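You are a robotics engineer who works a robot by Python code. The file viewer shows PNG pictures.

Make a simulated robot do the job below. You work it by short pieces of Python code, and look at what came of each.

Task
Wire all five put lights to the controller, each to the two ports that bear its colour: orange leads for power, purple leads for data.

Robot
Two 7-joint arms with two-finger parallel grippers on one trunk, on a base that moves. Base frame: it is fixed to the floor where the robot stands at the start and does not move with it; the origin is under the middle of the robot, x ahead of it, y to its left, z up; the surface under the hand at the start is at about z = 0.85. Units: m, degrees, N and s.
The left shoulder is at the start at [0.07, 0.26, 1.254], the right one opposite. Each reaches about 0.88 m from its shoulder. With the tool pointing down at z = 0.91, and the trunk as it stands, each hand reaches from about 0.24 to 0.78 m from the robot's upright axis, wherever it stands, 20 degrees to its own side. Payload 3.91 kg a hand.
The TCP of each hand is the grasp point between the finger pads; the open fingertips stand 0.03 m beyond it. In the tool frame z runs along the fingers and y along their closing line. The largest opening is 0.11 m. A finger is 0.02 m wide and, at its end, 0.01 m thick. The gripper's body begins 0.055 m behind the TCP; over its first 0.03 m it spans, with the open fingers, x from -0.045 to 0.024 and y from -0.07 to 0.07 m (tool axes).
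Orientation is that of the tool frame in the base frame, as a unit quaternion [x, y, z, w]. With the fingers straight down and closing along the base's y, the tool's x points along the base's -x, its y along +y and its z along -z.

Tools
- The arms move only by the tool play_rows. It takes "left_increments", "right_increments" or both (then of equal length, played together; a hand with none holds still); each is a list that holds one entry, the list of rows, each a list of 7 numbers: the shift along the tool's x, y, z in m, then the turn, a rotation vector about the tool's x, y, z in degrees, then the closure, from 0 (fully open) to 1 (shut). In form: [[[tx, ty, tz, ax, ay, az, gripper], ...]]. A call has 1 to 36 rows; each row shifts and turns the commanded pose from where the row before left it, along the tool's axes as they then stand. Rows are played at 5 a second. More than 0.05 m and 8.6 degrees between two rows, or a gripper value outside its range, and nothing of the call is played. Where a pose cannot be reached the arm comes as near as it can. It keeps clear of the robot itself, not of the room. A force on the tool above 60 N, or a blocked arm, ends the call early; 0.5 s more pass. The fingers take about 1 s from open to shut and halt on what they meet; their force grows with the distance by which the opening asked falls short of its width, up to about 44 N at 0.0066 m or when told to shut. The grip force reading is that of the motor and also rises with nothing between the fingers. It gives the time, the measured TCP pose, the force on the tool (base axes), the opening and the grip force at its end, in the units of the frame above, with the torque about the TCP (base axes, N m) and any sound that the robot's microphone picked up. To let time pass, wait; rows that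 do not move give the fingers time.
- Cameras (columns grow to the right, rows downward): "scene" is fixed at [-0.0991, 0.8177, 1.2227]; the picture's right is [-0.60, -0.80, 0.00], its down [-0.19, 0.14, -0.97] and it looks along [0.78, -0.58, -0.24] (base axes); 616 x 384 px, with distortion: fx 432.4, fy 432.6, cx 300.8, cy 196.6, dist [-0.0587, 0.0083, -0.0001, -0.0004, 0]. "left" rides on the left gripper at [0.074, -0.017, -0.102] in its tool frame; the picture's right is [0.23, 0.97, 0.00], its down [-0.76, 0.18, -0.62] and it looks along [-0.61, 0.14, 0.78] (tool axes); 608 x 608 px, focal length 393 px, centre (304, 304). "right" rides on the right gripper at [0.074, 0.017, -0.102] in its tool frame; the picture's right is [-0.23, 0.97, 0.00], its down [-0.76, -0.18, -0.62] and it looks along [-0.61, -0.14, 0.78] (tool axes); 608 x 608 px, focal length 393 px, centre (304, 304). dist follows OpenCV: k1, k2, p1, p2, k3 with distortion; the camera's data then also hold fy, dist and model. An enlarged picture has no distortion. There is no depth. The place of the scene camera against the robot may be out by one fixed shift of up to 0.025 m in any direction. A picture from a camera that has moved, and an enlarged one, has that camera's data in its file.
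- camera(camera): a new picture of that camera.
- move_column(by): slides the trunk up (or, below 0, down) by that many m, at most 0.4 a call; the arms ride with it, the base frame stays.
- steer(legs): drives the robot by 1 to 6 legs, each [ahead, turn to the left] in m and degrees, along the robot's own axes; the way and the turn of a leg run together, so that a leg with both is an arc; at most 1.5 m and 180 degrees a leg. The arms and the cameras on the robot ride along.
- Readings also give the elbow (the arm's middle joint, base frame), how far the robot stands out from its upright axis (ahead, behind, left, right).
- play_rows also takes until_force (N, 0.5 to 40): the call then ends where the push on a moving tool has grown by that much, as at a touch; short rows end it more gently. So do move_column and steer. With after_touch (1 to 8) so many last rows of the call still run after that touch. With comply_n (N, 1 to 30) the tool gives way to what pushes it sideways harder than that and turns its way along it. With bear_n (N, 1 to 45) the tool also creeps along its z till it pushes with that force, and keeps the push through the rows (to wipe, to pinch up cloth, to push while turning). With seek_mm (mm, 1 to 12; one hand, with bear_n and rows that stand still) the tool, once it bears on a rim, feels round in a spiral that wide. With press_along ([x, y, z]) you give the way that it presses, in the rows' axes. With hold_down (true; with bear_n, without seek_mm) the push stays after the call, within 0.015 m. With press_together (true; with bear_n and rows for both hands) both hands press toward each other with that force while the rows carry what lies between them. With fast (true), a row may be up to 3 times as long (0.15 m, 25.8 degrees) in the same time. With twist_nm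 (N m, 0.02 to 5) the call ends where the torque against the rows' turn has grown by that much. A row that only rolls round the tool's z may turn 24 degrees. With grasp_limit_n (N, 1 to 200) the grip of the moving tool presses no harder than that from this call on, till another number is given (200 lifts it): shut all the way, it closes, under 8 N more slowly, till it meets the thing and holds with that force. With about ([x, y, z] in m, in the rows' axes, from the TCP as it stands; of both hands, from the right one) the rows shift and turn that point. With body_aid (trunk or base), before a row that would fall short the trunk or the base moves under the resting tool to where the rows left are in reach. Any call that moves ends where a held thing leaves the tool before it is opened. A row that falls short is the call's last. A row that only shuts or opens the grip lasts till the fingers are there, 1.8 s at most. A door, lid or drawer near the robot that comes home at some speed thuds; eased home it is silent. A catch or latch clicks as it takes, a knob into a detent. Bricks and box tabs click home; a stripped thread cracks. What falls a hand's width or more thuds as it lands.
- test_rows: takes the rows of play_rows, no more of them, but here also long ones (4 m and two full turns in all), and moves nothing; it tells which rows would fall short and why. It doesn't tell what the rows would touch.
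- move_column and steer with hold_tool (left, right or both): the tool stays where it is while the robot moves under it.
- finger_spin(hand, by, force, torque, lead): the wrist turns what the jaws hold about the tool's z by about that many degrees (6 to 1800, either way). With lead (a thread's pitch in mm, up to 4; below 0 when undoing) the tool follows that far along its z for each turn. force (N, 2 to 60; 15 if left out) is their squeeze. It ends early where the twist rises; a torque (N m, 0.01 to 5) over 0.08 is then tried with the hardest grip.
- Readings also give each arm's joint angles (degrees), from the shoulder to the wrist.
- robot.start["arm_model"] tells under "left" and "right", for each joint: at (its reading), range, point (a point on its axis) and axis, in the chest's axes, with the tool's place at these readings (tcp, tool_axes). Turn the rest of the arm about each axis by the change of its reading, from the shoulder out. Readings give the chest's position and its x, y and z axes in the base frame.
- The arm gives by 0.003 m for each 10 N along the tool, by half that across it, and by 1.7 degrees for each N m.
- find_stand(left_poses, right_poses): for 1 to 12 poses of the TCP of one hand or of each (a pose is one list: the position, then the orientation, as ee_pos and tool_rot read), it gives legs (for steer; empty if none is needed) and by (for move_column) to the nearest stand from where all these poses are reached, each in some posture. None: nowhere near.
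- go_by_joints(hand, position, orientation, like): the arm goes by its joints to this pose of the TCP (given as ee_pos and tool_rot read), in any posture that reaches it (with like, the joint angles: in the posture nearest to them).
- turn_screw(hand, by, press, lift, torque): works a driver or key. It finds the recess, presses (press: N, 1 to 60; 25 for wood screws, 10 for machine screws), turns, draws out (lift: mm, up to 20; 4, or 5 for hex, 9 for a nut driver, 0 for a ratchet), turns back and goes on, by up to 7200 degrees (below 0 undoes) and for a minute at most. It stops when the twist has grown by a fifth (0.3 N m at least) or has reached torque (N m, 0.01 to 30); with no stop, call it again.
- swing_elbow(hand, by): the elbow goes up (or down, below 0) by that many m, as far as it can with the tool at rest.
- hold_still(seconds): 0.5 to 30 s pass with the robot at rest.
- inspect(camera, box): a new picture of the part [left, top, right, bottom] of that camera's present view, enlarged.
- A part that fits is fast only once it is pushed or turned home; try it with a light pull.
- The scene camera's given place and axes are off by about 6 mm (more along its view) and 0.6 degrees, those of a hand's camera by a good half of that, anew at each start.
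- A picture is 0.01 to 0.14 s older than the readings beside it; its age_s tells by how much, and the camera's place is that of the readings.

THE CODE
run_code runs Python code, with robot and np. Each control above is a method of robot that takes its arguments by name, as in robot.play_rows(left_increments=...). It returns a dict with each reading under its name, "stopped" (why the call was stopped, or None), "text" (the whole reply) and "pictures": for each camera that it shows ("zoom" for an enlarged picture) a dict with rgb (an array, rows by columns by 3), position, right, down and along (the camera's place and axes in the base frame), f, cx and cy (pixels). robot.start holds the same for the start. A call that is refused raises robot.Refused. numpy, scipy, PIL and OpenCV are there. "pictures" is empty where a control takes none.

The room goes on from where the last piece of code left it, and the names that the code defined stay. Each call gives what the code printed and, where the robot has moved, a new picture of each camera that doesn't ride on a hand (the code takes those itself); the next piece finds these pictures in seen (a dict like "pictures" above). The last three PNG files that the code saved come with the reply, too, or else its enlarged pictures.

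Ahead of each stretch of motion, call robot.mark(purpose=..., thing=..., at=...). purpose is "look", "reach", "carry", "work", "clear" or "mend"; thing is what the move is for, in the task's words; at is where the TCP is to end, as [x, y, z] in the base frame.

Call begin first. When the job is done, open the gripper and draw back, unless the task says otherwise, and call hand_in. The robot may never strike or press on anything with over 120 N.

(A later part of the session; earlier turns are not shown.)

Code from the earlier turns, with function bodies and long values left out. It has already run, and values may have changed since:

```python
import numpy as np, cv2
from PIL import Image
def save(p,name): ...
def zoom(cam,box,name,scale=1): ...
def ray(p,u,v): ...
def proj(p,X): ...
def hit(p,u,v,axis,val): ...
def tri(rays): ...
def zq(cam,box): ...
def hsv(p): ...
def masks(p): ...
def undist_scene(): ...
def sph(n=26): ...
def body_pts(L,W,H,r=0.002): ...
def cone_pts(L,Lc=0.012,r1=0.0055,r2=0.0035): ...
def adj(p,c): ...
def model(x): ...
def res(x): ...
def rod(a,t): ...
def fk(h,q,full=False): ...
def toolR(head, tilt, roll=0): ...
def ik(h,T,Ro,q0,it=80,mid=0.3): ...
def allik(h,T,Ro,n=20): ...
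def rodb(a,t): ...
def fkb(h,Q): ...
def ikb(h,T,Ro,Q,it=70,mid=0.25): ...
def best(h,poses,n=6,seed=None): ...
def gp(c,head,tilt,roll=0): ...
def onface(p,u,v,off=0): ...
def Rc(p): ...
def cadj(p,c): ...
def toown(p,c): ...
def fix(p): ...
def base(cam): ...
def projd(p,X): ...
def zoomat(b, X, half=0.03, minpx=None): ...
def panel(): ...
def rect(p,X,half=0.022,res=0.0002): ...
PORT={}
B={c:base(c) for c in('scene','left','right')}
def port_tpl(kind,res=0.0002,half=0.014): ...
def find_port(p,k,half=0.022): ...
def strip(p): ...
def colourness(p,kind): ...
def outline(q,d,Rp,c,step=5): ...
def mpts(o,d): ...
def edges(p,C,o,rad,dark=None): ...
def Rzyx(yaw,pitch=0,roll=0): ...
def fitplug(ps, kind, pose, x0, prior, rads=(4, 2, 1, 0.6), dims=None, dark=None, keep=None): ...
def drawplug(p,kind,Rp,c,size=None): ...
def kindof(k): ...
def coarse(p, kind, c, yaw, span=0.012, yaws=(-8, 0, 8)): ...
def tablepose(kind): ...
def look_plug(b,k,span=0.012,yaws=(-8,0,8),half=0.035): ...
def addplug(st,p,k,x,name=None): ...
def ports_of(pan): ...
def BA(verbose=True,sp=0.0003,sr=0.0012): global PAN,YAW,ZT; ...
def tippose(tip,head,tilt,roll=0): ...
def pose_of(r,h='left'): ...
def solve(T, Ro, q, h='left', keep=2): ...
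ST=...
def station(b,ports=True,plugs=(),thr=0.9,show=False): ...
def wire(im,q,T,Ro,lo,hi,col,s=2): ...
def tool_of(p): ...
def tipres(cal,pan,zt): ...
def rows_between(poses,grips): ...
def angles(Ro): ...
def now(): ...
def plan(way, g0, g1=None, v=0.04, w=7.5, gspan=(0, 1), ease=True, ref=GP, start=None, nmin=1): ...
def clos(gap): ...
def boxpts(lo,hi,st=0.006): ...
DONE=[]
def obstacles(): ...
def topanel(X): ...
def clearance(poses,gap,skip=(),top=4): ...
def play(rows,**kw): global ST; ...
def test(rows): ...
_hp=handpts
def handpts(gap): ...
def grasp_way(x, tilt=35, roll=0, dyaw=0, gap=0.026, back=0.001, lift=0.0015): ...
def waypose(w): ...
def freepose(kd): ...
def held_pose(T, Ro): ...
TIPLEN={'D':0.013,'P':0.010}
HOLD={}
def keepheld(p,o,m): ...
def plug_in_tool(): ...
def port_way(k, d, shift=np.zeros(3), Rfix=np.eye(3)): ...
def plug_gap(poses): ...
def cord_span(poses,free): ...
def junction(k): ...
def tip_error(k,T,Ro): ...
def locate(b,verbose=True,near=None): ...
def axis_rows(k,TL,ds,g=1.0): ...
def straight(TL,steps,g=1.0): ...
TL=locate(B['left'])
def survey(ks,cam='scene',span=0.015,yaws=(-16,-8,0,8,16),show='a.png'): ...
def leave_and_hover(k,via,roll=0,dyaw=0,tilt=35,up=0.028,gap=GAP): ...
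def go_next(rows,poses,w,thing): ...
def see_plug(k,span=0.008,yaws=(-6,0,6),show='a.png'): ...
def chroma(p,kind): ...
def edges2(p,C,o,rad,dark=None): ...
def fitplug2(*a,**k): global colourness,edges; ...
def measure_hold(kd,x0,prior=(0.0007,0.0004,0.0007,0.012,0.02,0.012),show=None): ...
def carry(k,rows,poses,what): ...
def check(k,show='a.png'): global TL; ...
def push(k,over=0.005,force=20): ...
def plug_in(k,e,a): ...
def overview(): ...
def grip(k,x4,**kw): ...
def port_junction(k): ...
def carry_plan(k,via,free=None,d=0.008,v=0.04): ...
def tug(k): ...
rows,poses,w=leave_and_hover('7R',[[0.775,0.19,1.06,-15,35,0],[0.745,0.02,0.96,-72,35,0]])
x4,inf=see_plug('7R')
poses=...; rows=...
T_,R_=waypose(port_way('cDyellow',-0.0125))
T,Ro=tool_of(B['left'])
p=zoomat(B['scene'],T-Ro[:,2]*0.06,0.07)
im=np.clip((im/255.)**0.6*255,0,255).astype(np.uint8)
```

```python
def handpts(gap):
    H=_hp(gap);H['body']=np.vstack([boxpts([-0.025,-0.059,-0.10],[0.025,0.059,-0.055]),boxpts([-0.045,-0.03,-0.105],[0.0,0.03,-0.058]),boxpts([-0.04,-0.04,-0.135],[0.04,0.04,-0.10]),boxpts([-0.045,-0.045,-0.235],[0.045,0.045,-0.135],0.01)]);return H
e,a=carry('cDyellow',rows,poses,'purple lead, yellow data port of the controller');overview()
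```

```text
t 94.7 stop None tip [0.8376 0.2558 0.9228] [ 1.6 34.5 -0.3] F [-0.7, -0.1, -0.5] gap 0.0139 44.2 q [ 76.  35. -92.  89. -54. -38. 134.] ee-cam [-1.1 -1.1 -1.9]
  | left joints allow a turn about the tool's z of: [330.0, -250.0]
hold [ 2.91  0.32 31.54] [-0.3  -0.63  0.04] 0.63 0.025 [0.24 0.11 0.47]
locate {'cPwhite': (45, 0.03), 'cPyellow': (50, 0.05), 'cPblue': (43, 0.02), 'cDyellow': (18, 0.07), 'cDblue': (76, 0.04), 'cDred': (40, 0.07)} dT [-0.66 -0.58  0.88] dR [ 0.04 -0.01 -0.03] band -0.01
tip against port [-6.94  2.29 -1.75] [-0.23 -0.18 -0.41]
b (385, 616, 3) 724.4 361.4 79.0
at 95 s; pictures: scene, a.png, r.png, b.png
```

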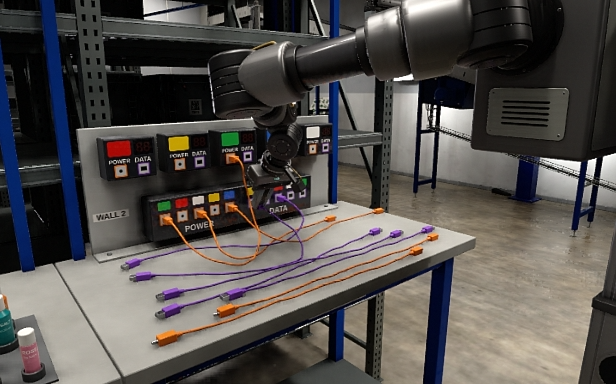

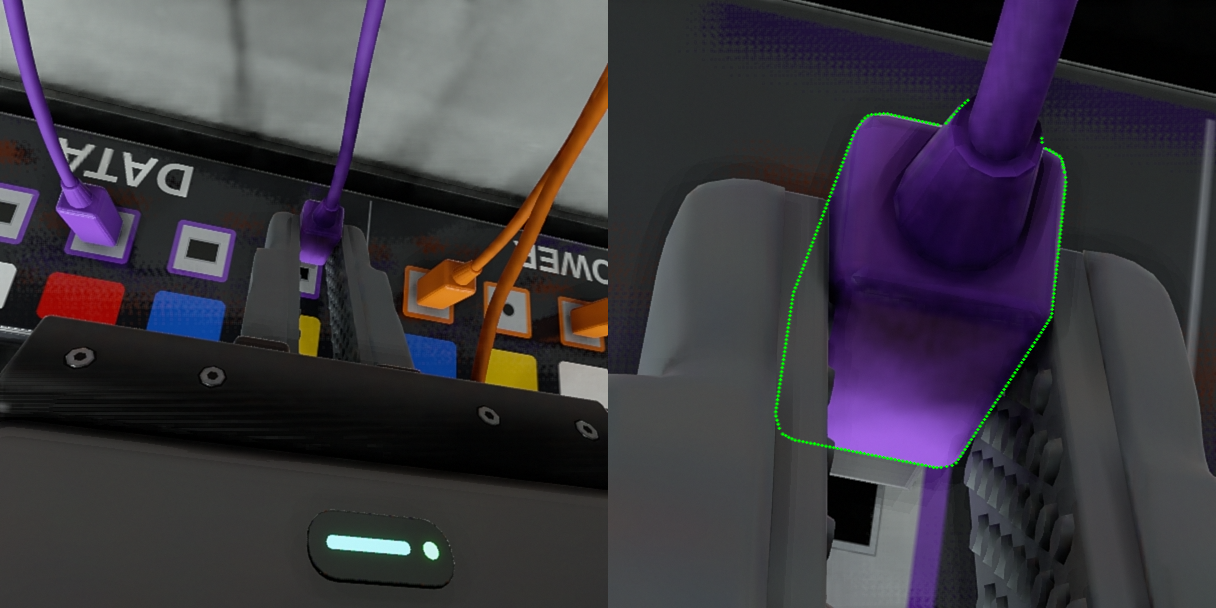

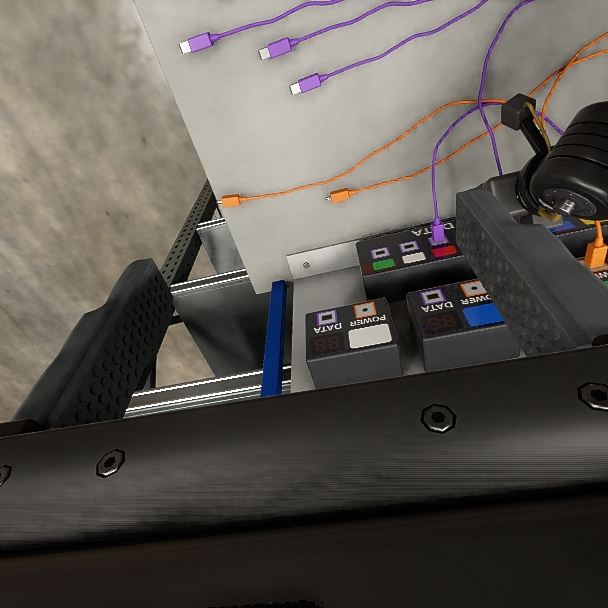

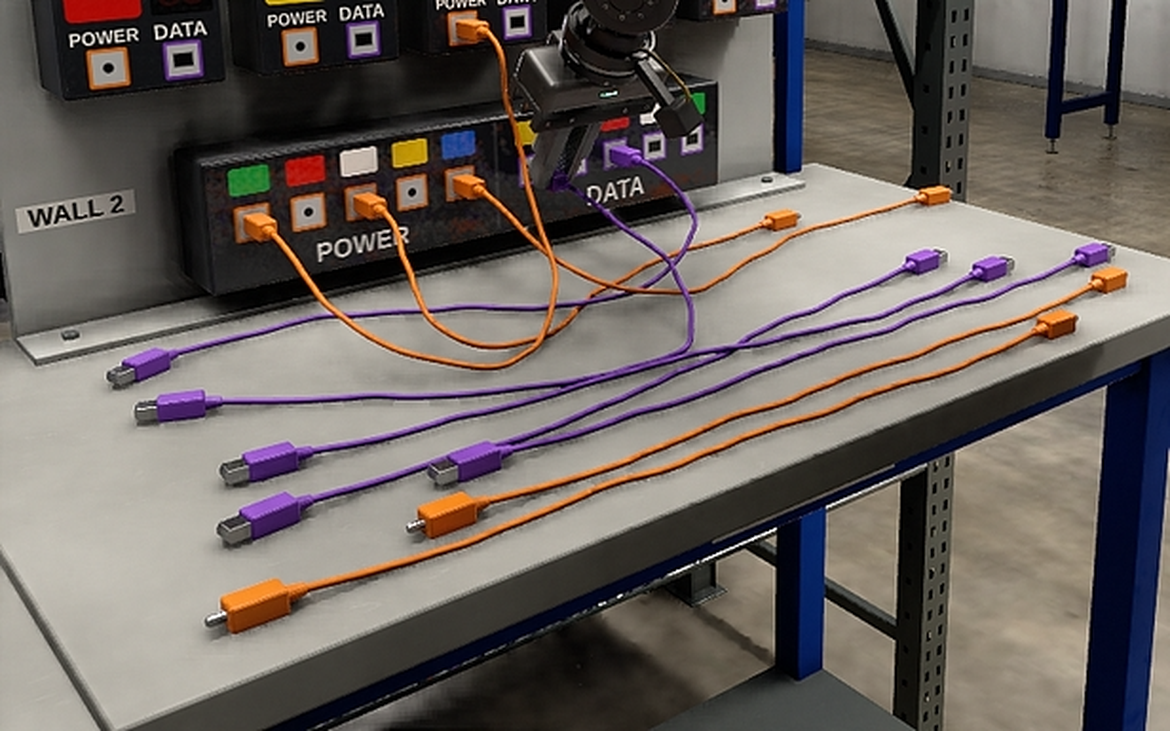

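```python
ok=plug_in('cDyellow',e,a)
zoom('scene',[110,245,230,320],'b',1.6);
```

```text
t 97.3 stop None tip [0.8571 0.2529 0.9257] [ 1.8 33.5  0.1] F [-12.1, 1.7, -0.5] gap 0.0139 44.3 q [ 77.  32. -92.  82. -55. -34. 131.] ee-cam [-0.3 -0.1  0.6]
  | left joints allow a turn about the tool's z of: [330.0, -240.0]
  | heard: snap
hold [ 2.9   0.32 31.56] [-0.25 -0.6  -0.03] 0.64 0.027 [0.22 0.1  0.43]
locate {'cPyellow': (76, 0.02), 'cPblue': (38, 0.03), 'cDyellow': (11, 0.01), 'cDblue': (76, 0.03), 'cDred': (39, 0.1)} dT [-0.11  0.46  0.08] dR [ 0.1  -0.   -0.04] band 0.0
tip against port [13.03 -0.05 -0.1 ] [ 0.21  0.89 -0.23]
t 98.3 stop None tip [0.8562 0.2527 0.9251] [ 1.7 33.9  0.2] F [-1.8, 1.5, -1.0] gap 0.0139 43.9 q [ 77.  33. -92.  83. -55. -35. 131.] ee-cam [-1.3 -0.1  0.7]
  | left joints allow a turn about the tool's z of: [330.0, -240.0]
hold [ 2.87  0.34 31.63] [-0.18 -0.68  0.02] 0.64 0.026 [0.22 0.1  0.43]
locate {'cPyellow': (74, 0.01), 'cPblue': (38, 0.01), 'cDyellow': (11, 0.01), 'cDblue': (76, 0.02), 'cDred': (39, 0.14)} dT [0.75 0.57 0.62] dR [-0.02 -0.02  0.03] band 0.0
tip against port [13.05 -0.01 -0.03] [ 0.2   0.4  -0.11]
pull -1.8 N; depth 13.0 -> 13.1 CHECK
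b (385, 616, 3) 2166.9 971.3 -243.1
at 98 s; pictures: scene, a.png, b.png
```

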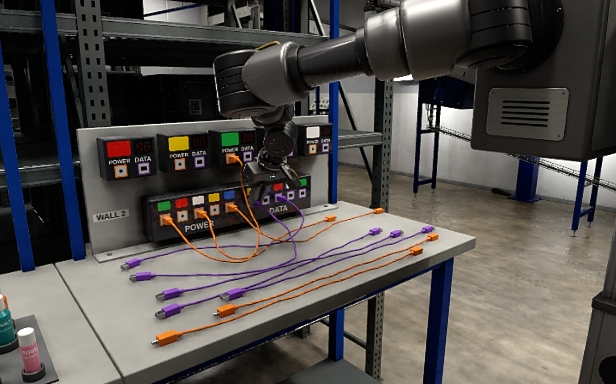

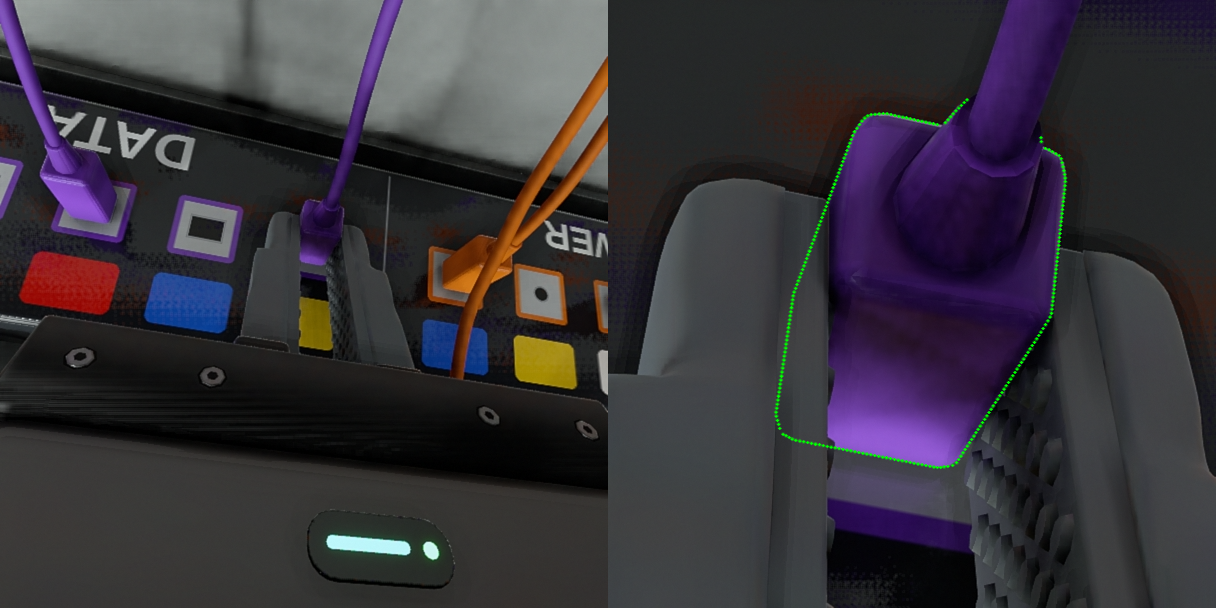

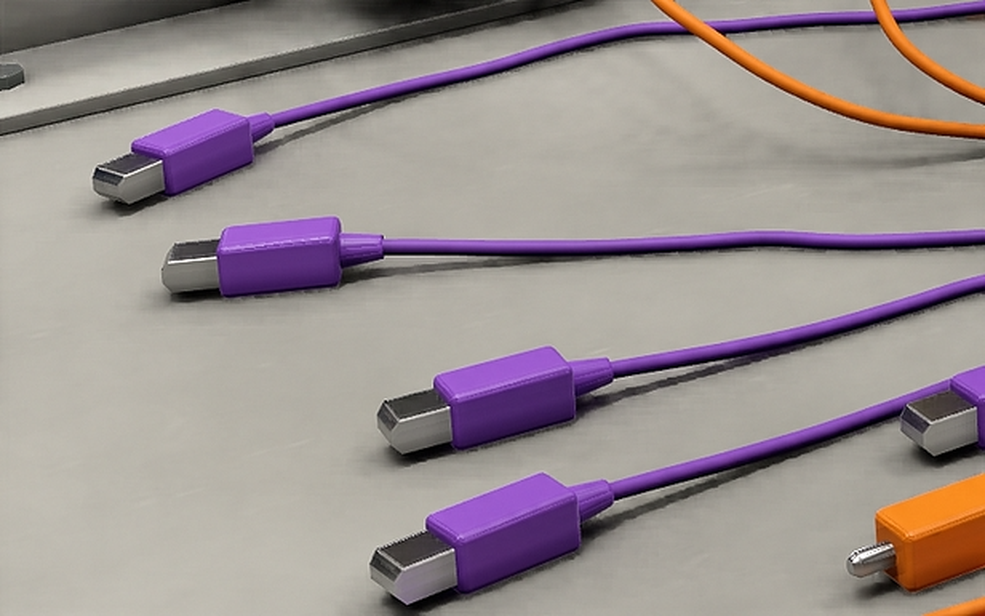

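```python
def tug(k):
    n,t,Z=panel();d0=tip_error(k,*TL)[0][0]
    for i in range(2):
        f=-np.array(ST['left_force'])@n;d=max(f,0)*0.00044+0.0016
        play(straight(TL,[-d*0.55,-d*0.45,0,0]));e,a=check(k);f=np.array(ST['left_force'])@n
        if f>0.8 or e[0]<d0-0.0007: break
    ok=f>0.8 and e[0]>TIPLEN[HOLD['kd']]-0.0012;print('pull',round(f,1),'N; depth',round(d0*1000,1),'->',round(e[0]*1000,1),'holds' if ok else 'CHECK')
    if ok: DONE.append(k)
    return ok
ok=tug('cDyellow')
zoom('scene',[225,235,345,310],'b',1.6);
```

```text
t 99.2 stop None tip [0.8581 0.2532 0.9259] [ 2.1 34.4  0.3] F [3.7, 3.2, -1.0] gap 0.0139 44.1 q [ 76.  33. -92.  84. -55. -36. 132.] ee-cam [ 0.9 -0.6  0.3]
  | left joints allow a turn about the tool's z of: [330.0, -240.0]
hold [ 2.86  0.34 31.65] [-0.16 -0.7   0.03] 0.63 0.024 [0.23 0.1  0.45]
locate {'cPyellow': (76, 0.02), 'cPblue': (38, 0.01), 'cDyellow': (11, 0.01), 'cDblue': (76, 0.02), 'cDred': (39, 0.12)} dT [-1.28 -0.03 -0.37] dR [-0.02  0.01  0.03] band -0.0
tip against port [13.05  0.03  0.02] [ 0.26 -0.11  0.25]
pull 3.8 N; depth 13.1 -> 13.1 holds
b (385, 616, 3) 2201.5 388.8 -195.6
at 99 s; pictures: scene, a.png, b.png
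```

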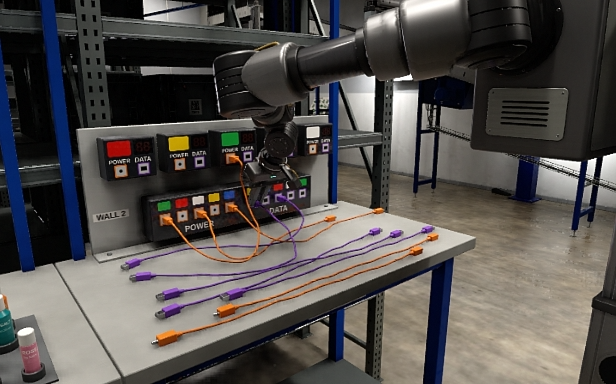

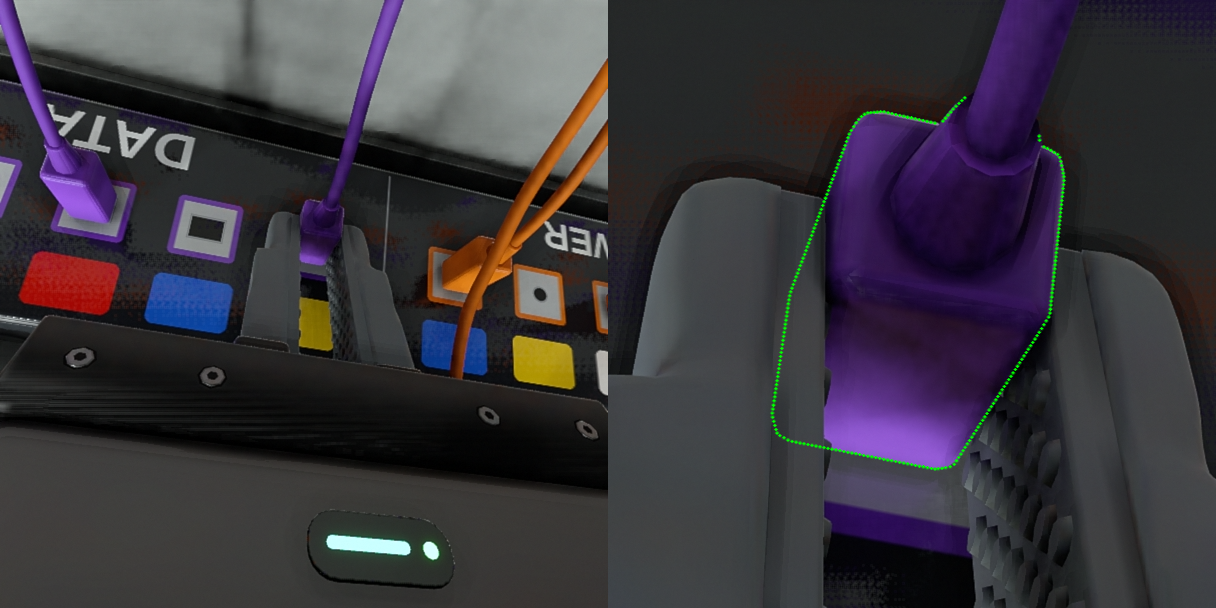

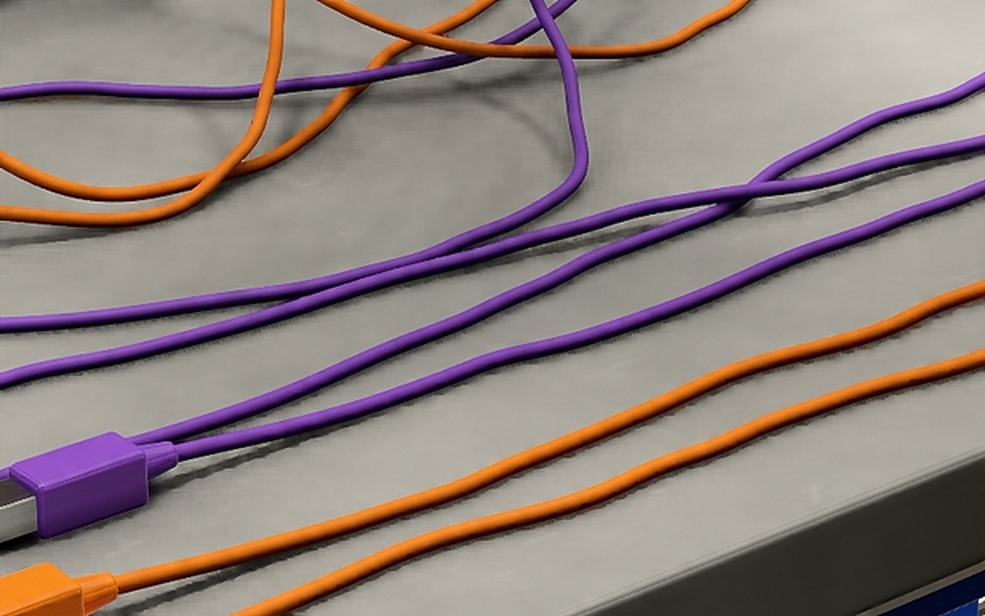

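```python
rows,poses,w=leave_and_hover('4R',[[0.755,0.19,0.975,-12,35,0],[0.615,0.025,0.93,-74,35,0]])
go_next(rows,poses,w,'purple lead');print(ST['left_elbow'])
x4,inf=see_plug('4R')
```

```text
15 [('finger', 'cDyellow', 63.0, 0), ('finger', 'cDred', 68.2, 0), ('body', 'lPgreen', 77.8, 0), ('finger', 'ctrl', 81.3, 0)] every row is in reach
t 104.1 stop None tip [ 0.5895 -0.0063  0.8835] [-85.9  35.2  -0. ] F [-0.6, 0.2, 0.1] gap 0.0247 0.0 q [ 66.  25. -93. 109. -47. -19.  73.] ee-cam [-1.  -0.5  0.3]
  | left joints allow a turn about the tool's z of: [260.0, -100.0]
[0.5519, 0.3979, 1.1512]
4R [ 0.5927 -0.0047] -85.1 dz 0.1 off [-0.2 -2.1] 0.98 0.031
at 104 s; pictures: scene, a.png
```

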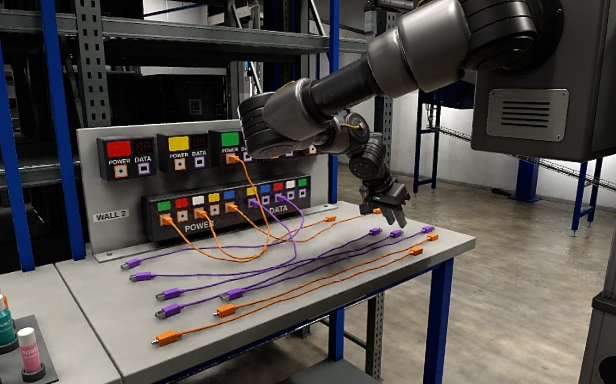

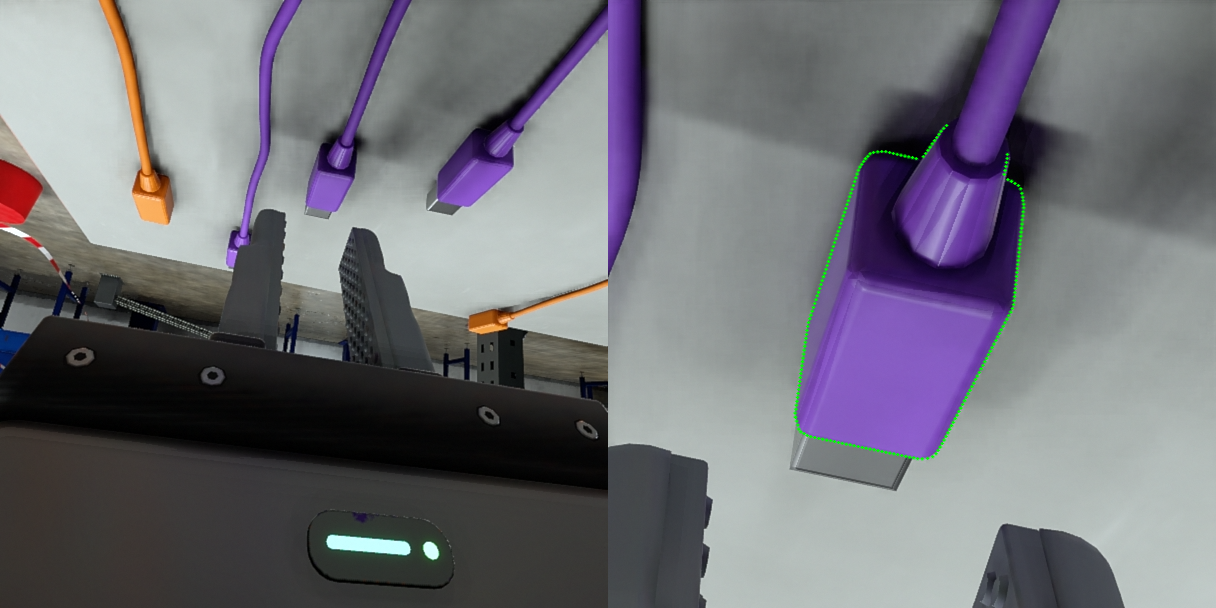

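```python
def do_lead(pk,k,via,free,what,**kw):
    grip(pk,x4,**kw)
    if ST['left_finger_gap']<0.012 or ST['left_finger_gap']>0.0148: print('GRIP?');return False
    x=HOLD['x']
    if np.abs(np.degrees(x[3:])).max()>4: print('HOLD?');return False
    rows,poses=carry_plan(k,via,free)
    if test(rows)!='every row is in reach' or clearance(poses[2:],0.015,skip=('table',))[0][2]<5: print('PATH?');return False
    e,a=carry(k,rows,poses,what)
    return plug_in(k,e,a)
ok=do_lead('4R','cDwhite',[[0.598,0.015,0.905,-80,35,0],[0.665,0.075,0.975,-48,35,0],[0.76,0.115,0.955,-10,35,0]],'4L','purple lead, white data port of the controller')
overview()
```

```text
t 106.0 stop None tip [ 0.5921 -0.0074  0.8572] [-84.8  35.1  -0.1] F [-0.4, 0.2, 1.3] gap 0.0139 43.7 q [ 63.  25. -93. 106. -44. -20.  69.] ee-cam [ 0.5 -1.6  0.4]
  | left joints allow a turn about the tool's z of: [260.0, -110.0]
elbow [0.5462, 0.3953, 1.1337]
expect [ 2.8309  0.2    30.1602]
hold [ 2.91  0.19 30.61] [0.36 1.55 0.23] 0.61 0.061 [0.3  0.13 0.58]
14 [('finger', 'cDred', 17.1, 13), ('finger', 'ctrl', 23.8, 14), ('shank', 'cDred', 25.6, 14), ('shank', 'ctrl', 41.8, 14)] tip gap 8.0 span 0.537 every row is in reach
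t 109.2 stop None tip [0.8428 0.1225 0.9256] [ 1.1 36.3 -0.3] F [0.2, 0.6, -0.6] gap 0.0139 44.1 q [ 76.  18. -92.  82. -61. -44. 145.] ee-cam [ 0.9  1.7 -1. ]
  | left joints allow a turn about the tool's z of: [350.0, -210.0]
hold [ 2.95  0.35 31.21] [-0.05 -0.27  0.34] 0.58 0.031 [0.33 0.15 0.64]
locate {'cDyellow': (49, 0.04), 'cDblue': (76, 0.04), 'cDred': (18, 0.06), 'cDwhite': (12, 0.04), 'cDgreen': (76, 0.02)} dT [-1.25  1.14 -0.2 ] dR [0.05 0.01 0.03] band 0.03
tip against port [-6.38 -0.4   0.77] [ 0.07 -1.58 -0.62]
t 111.8 stop None tip [0.8603 0.1236 0.9252] [ 1.7 34.5 -0.3] F [-8.1, -0.4, -1.1] gap 0.0139 44.4 q [ 78.  16. -93.  76. -60. -39. 142.] ee-cam [-0.   1.3 -0.3]
  | left joints allow a turn about the tool's z of: [340.0, -210.0]
  | heard: snap
hold [ 2.94  0.34 31.27] [-0.1  -0.32  0.36] 0.62 0.028 [0.23 0.1  0.45]
locate {'cDyellow': (45, 0.04), 'cDblue': (76, 0.02), 'cDred': (34, 0.15), 'cDwhite': (11, 0.01), 'cDgreen': (76, 0.01)} dT [-0.18  1.04  0.25] dR [ 0.03 -0.    0.03] band 0.02
tip against port [12.19  0.34 -0.  ] [ 0.1   0.21 -0.09]
t 112.7 stop None tip [0.8601 0.124  0.9259] [ 1.9 34.9 -0.3] F [0.1, 1.3, -2.5] gap 0.0139 44.0 q [ 78.  16. -93.  76. -60. -40. 143.] ee-cam [0.2 0.8 0.4]
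  | left joints allow a turn about the tool's z of: [350.0, -210.0]
hold [ 2.86  0.38 31.45] [-0.1  -0.45  0.34] 0.59 0.027 [0.24 0.11 0.48]
locate {'cDyellow': (49, 0.04), 'cDblue': (76, 0.02), 'cDred': (34, 0.17), 'cDwhite': (11, 0.01), 'cDgreen': (76, 0.02)} dT [ 0.01  0.51 -0.57] dR [0.04 0.01 0.02] band 0.01
tip against port [12.37  0.37  0.03] [ 0.06 -0.34  0.13]
t 113.6 stop None tip [0.8604 0.1246 0.9248] [ 1.9 35.2 -0.5] F [5.8, 0.0, -1.9] gap 0.0139 43.6 q [ 78.  16. -93.  77. -60. -40. 143.] ee-cam [-0.   0.2 -0.6]
  | left joints allow a turn about the tool's z of: [350.0, -210.0]
hold [ 2.88  0.37 31.39] [-0.11 -0.42  0.24] 0.62 0.027 [0.22 0.1  0.44]
locate {'cDyellow': (47, 0.07), 'cDblue': (76, 0.02), 'cDred': (34, 0.14), 'cDwhite': (11, 0.01), 'cDgreen': (76, 0.05)} dT [-0.38 -0.04  0.42] dR [ 0.14  0.   -0.02] band 0.01
tip against port [12.31  0.36  0.1 ] [-0.12 -0.64  0.1 ]
pull 5.8 N; depth 12.2 -> 12.3 holds
b (385, 616, 3) 724.4 361.4 79.0
at 114 s; pictures: scene, a.png, r.png, b.png
```

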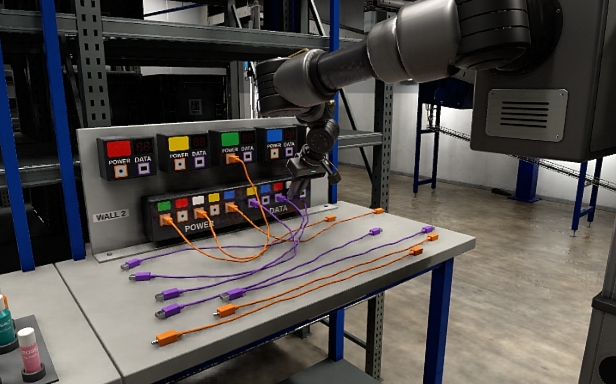

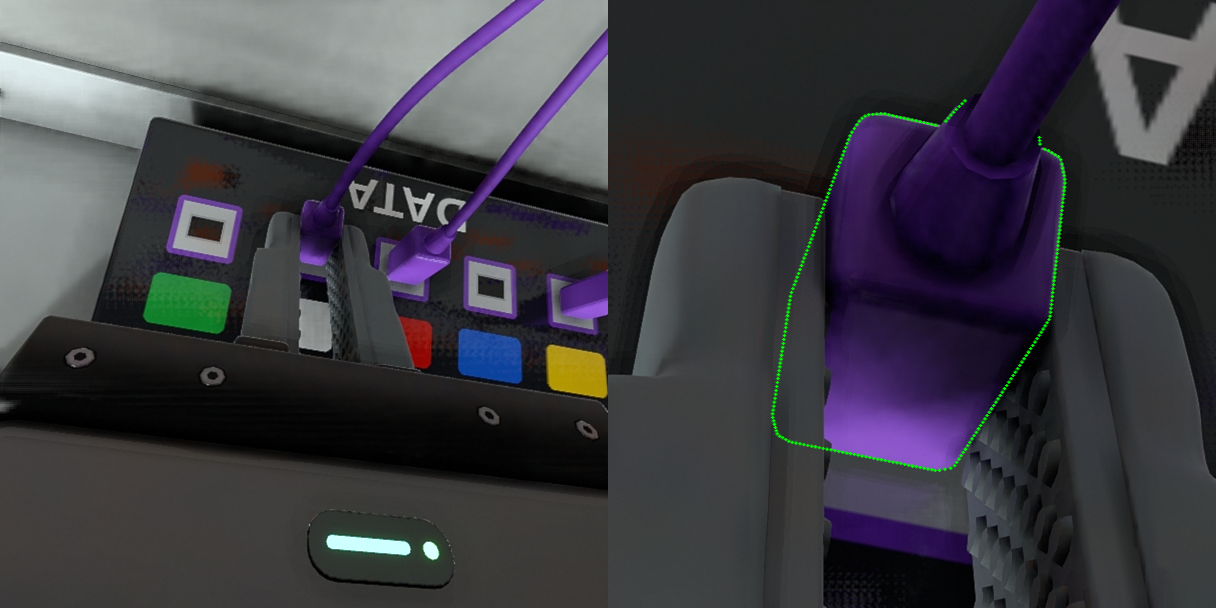

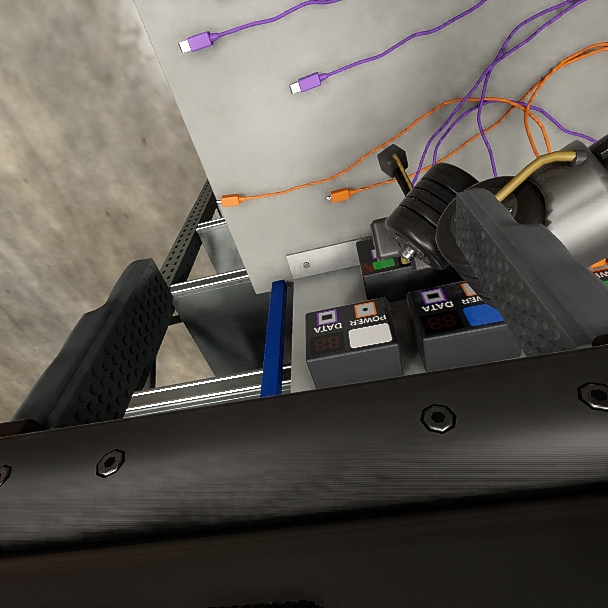

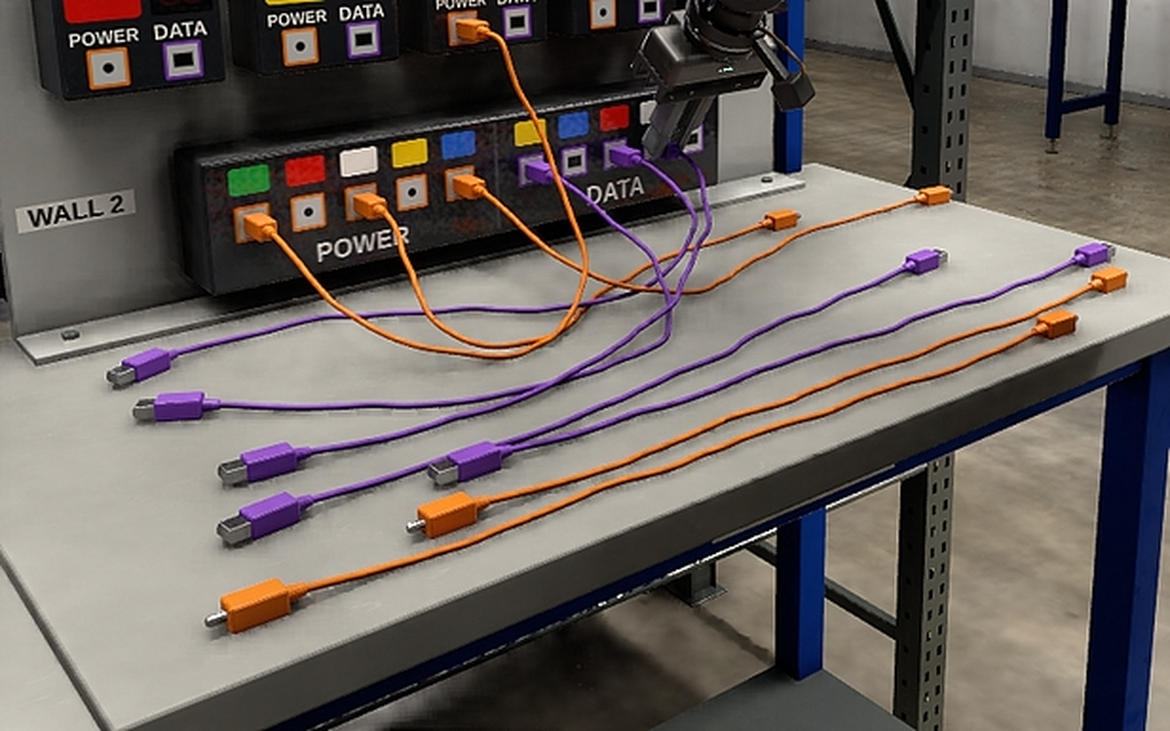

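```python
def tug(k):
    n,t,Z=panel();d0=tip_error(k,*TL)[0][0]
    for i in range(2):
        f=-np.array(ST['left_force'])@n;d=max(f,0)*0.00044+(0.0019 if i==0 else 0.0011)
        play(straight(TL,[-d*0.55,-d*0.45,0,0]));e,a=check(k);f=np.array(ST['left_force'])@n
        if f>0.8 or e[0]<d0-0.0007: break
    ok=f>0.8 and e[0]>TIPLEN[HOLD['kd']]-0.0012;print('pull',round(f,1),'N; depth',round(d0*1000,1),'->',round(e[0]*1000,1),'holds' if ok else 'CHECK')
    if ok: DONE.append(k)
    return ok
rows,poses,w=leave_and_hover('5R',[[0.76,0.095,0.965,-20,35,0],[0.66,0.04,0.925,-72,35,0]])
go_next(rows,poses,w,'purple lead');print(ST['left_elbow'])
x4,inf=see_plug('5R')
```

```text
15 [('finger', 'cDwhite', 48.4, 0), ('finger', 'cDred', 55.9, 0), ('finger', 'ctrl', 71.8, 0), ('shank', 'cDwhite', 80.7, 0)] every row is in reach
t 118.7 stop None tip [0.6362 0.0234 0.8853] [-84.2  34.6  -0.3] F [-0.1, 0.1, -1.2] gap 0.0247 0.1 q [ 69.  28. -94. 103. -45. -11.  70.] ee-cam [-1.4 -0.7 -0.9]
  | left joints allow a turn about the tool's z of: [260.0, -110.0]
[0.5563, 0.4101, 1.1765]
5R [0.6371 0.0228] -83.9 dz -0.5 off [-2.  -2.2] 0.96 0.023
at 119 s; pictures: scene, a.png
```

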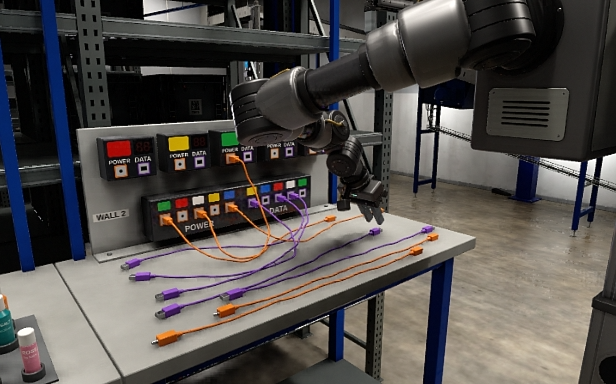

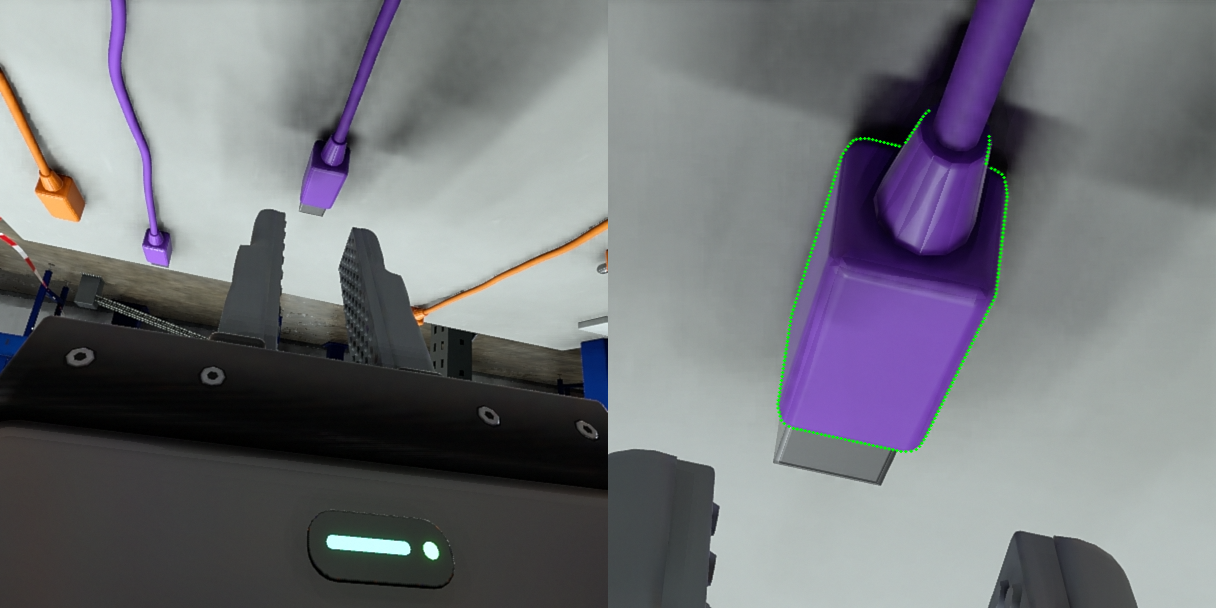

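```python
ok=do_lead('5R','cDblue',[[0.642,0.042,0.905,-78,35,0],[0.695,0.14,0.972,-38,35,0],[0.775,0.203,0.955,-4,35,0]],'5L','purple lead, blue data port of the controller')
overview()
```

```text
t 120.4 stop None tip [0.6359 0.02   0.8562] [-83.7  34.9   0.1] F [0.5, -0.4, 0.1] gap 0.0138 44.2 q [ 66.  27. -95. 100. -42. -12.  66.] ee-cam [0.3 0.7 0. ]
  | left joints allow a turn about the tool's z of: [260.0, -120.0]
elbow [0.5488, 0.4065, 1.1557]
expect [ 2.8309  0.2    30.1602]
hold [ 2.47  0.32 29.85] [-0.11  0.98  0.07] 0.61 0.059 [0.34 0.14 0.63]
14 [('finger', 'cDred', 16.7, 14), ('finger', 'cDyellow', 17.2, 13), ('finger', 'ctrl', 23.7, 14), ('shank', 'cDred', 24.9, 14)] tip gap 8.0 span 0.537 every row is in reach
t 123.7 stop None tip [0.8408 0.21   0.9214] [ 1.7 35.9 -0.5] F [-0.4, 0.4, -0.1] gap 0.0138 43.9 q [ 76.  30. -92.  88. -57. -41. 138.] ee-cam [-0.4 -1.3 -3. ]
  | left joints allow a turn about the tool's z of: [340.0, -230.0]
hold [ 2.65  0.43 30.18] [-0.36 -0.65  0.27] 0.63 0.034 [0.28 0.12 0.54]
locate {'cPyellow': (47, 0.01), 'cPblue': (48, 0.03), 'cDyellow': (13, 0.02), 'cDblue': (18, 0.14), 'cDred': (40, 0.15), 'cDwhite': (41, 0.03)} dT [-1.32  0.83  1.26] dR [ 0.1  -0.01 -0.  ] band -0.01
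tip against port [-6.24  1.02 -0.89] [-0.12 -1.54 -0.36]
t 126.3 stop None tip [0.8587 0.2099 0.9244] [ 2.  33.9  0.3] F [-8.6, 0.4, 0.5] gap 0.0138 43.7 q [ 78.  27. -93.  81. -57. -36. 136.] ee-cam [ 0.5 -0.2 -0.4]
  | left joints allow a turn about the tool's z of: [340.0, -230.0]
  | heard: snap
hold [ 2.67  0.4  30.16] [-0.42 -0.67  0.08] 0.62 0.031 [0.22 0.1  0.43]
locate {'cPblue': (47, 0.03), 'cDyellow': (33, 0.03), 'cDblue': (11, 0.01), 'cDred': (41, 0.11), 'cDwhite': (41, 0.03)} dT [ 0.01  0.46 -0.13] dR [-0.04 -0.01  0.02] band -0.03
tip against port [12.87  0.12 -0.14] [ 0.28  0.41 -0.04]
t 127.2 stop None tip [0.8592 0.2105 0.9236] [ 2.4 34.7  0. ] F [2.5, 1.5, 0.1] gap 0.0138 43.8 q [ 78.  27. -93.  82. -57. -38. 137.] ee-cam [ 0.6 -0.9 -1.3]
  | left joints allow a turn about the tool's z of: [340.0, -230.0]
hold [ 2.7   0.39 30.1 ] [-0.43 -0.61 -0.04] 0.63 0.029 [0.22 0.1  0.43]
locate {'cPblue': (47, 0.04), 'cDyellow': (34, 0.03), 'cDblue': (11, 0.02), 'cDred': (41, 0.12), 'cDwhite': (41, 0.03)} dT [-0.53 -0.25  0.42] dR [ 0.08 -0.   -0.05] band -0.03
tip against port [12.86  0.09 -0.05] [ 0.04 -0.28  0.19]
pull 2.5 N; depth 12.9 -> 12.9 holds
b (385, 616, 3) 724.4 361.4 79.0
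at 127 s; pictures: scene, a.png, r.png, b.png
```

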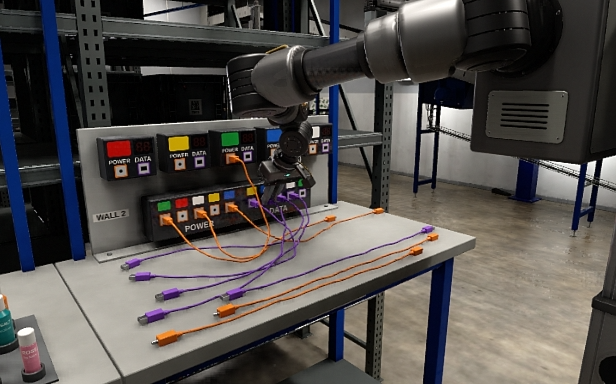

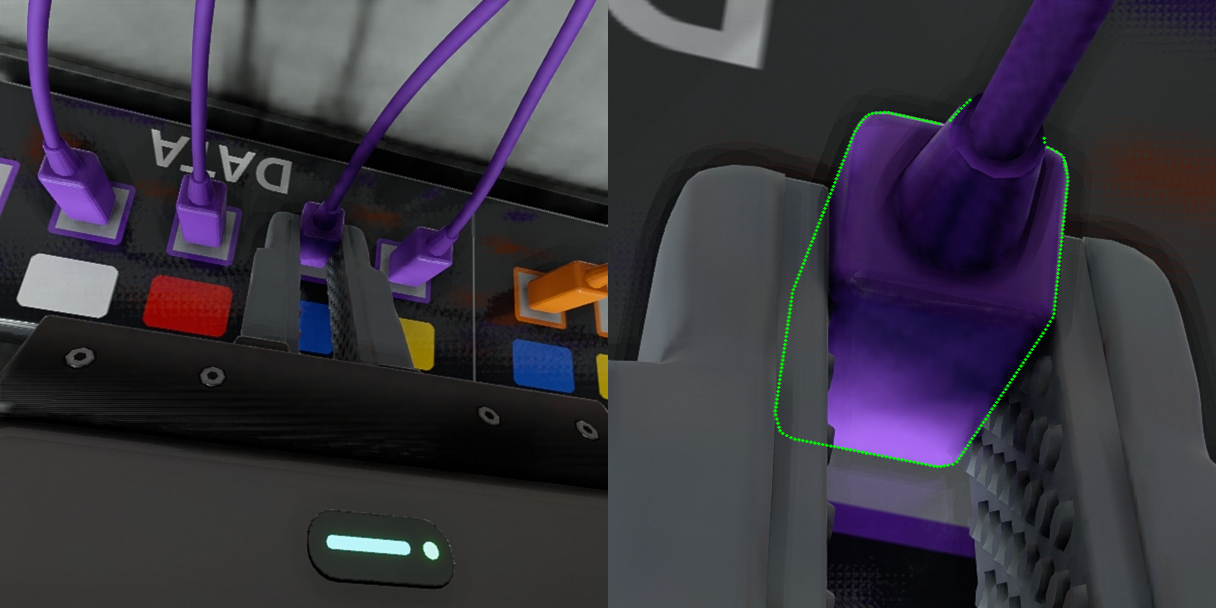

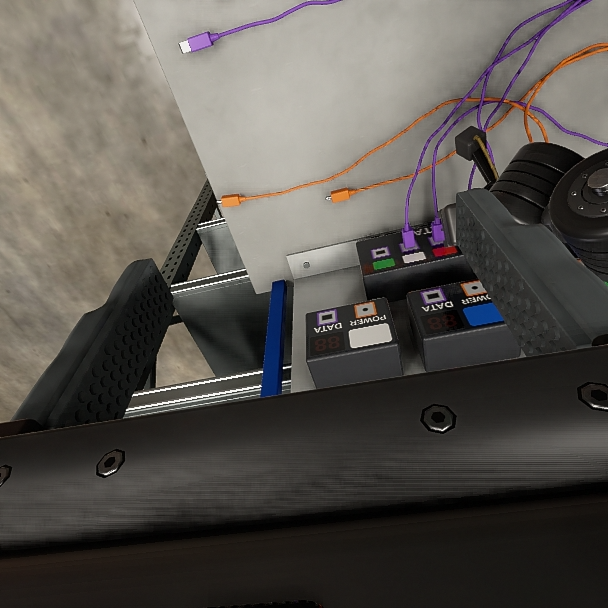

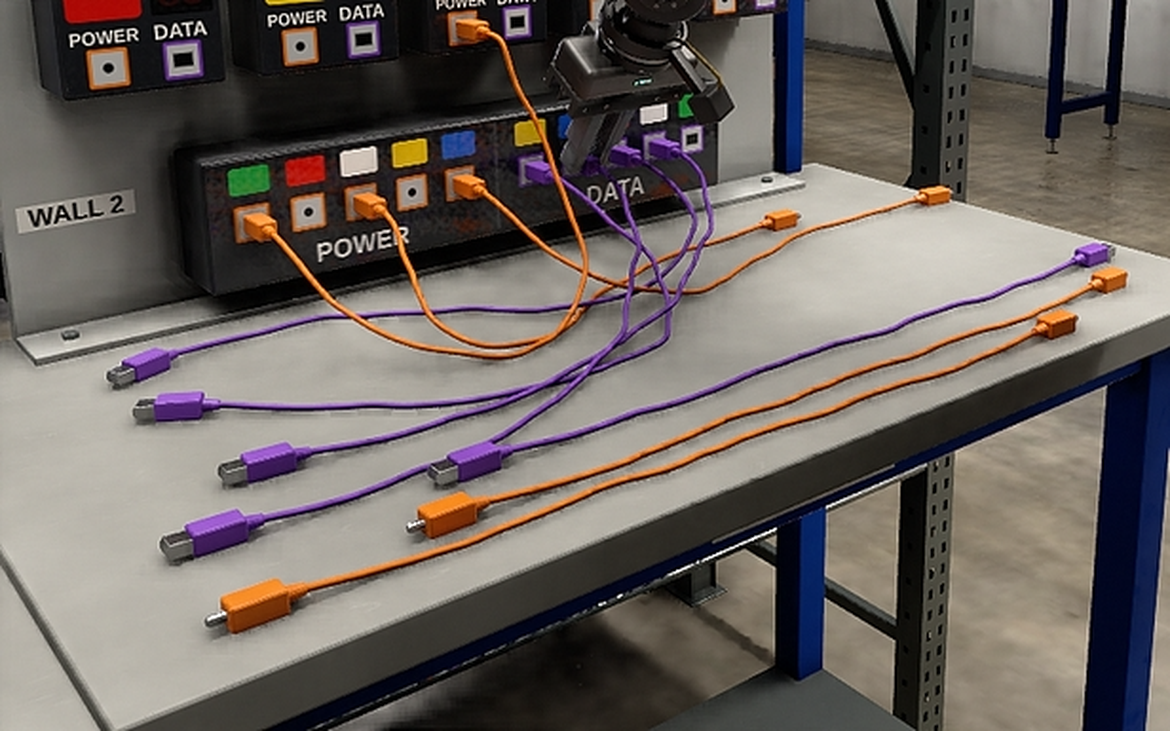

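```python
rows,poses,w=leave_and_hover('3R',[[0.755,0.15,0.972,-14,35,0],[0.59,-0.065,0.925,-76,35,0]])
go_next(rows,poses,w,'purple lead');print(ST['left_elbow'])
x4,inf=see_plug('3R')
```

```text
15 [('finger', 'cDblue', 61.5, 0), ('finger', 'cDred', 62.7, 0), ('finger', 'cDwhite', 68.6, 0), ('finger', 'cDyellow', 80.0, 0)] every row is in reach
t 131.1 stop None tip [ 0.5612 -0.1     0.886 ] [-88.1  35.1  -0.4] F [-0.6, 0.2, -0.7] gap 0.0249 0.1 q [ 66.  11. -95. 104. -48. -22.  79.] ee-cam [-0.7  0.6  0.5]
  | left joints allow a turn about the tool's z of: [270.0, -100.0]
[0.5752, 0.3032, 1.147]
3R [ 0.5633 -0.0988] -87.8 dz 0.0 off [-2.4 -1.4] 0.99 0.024
at 131 s; pictures: scene, a.png
```

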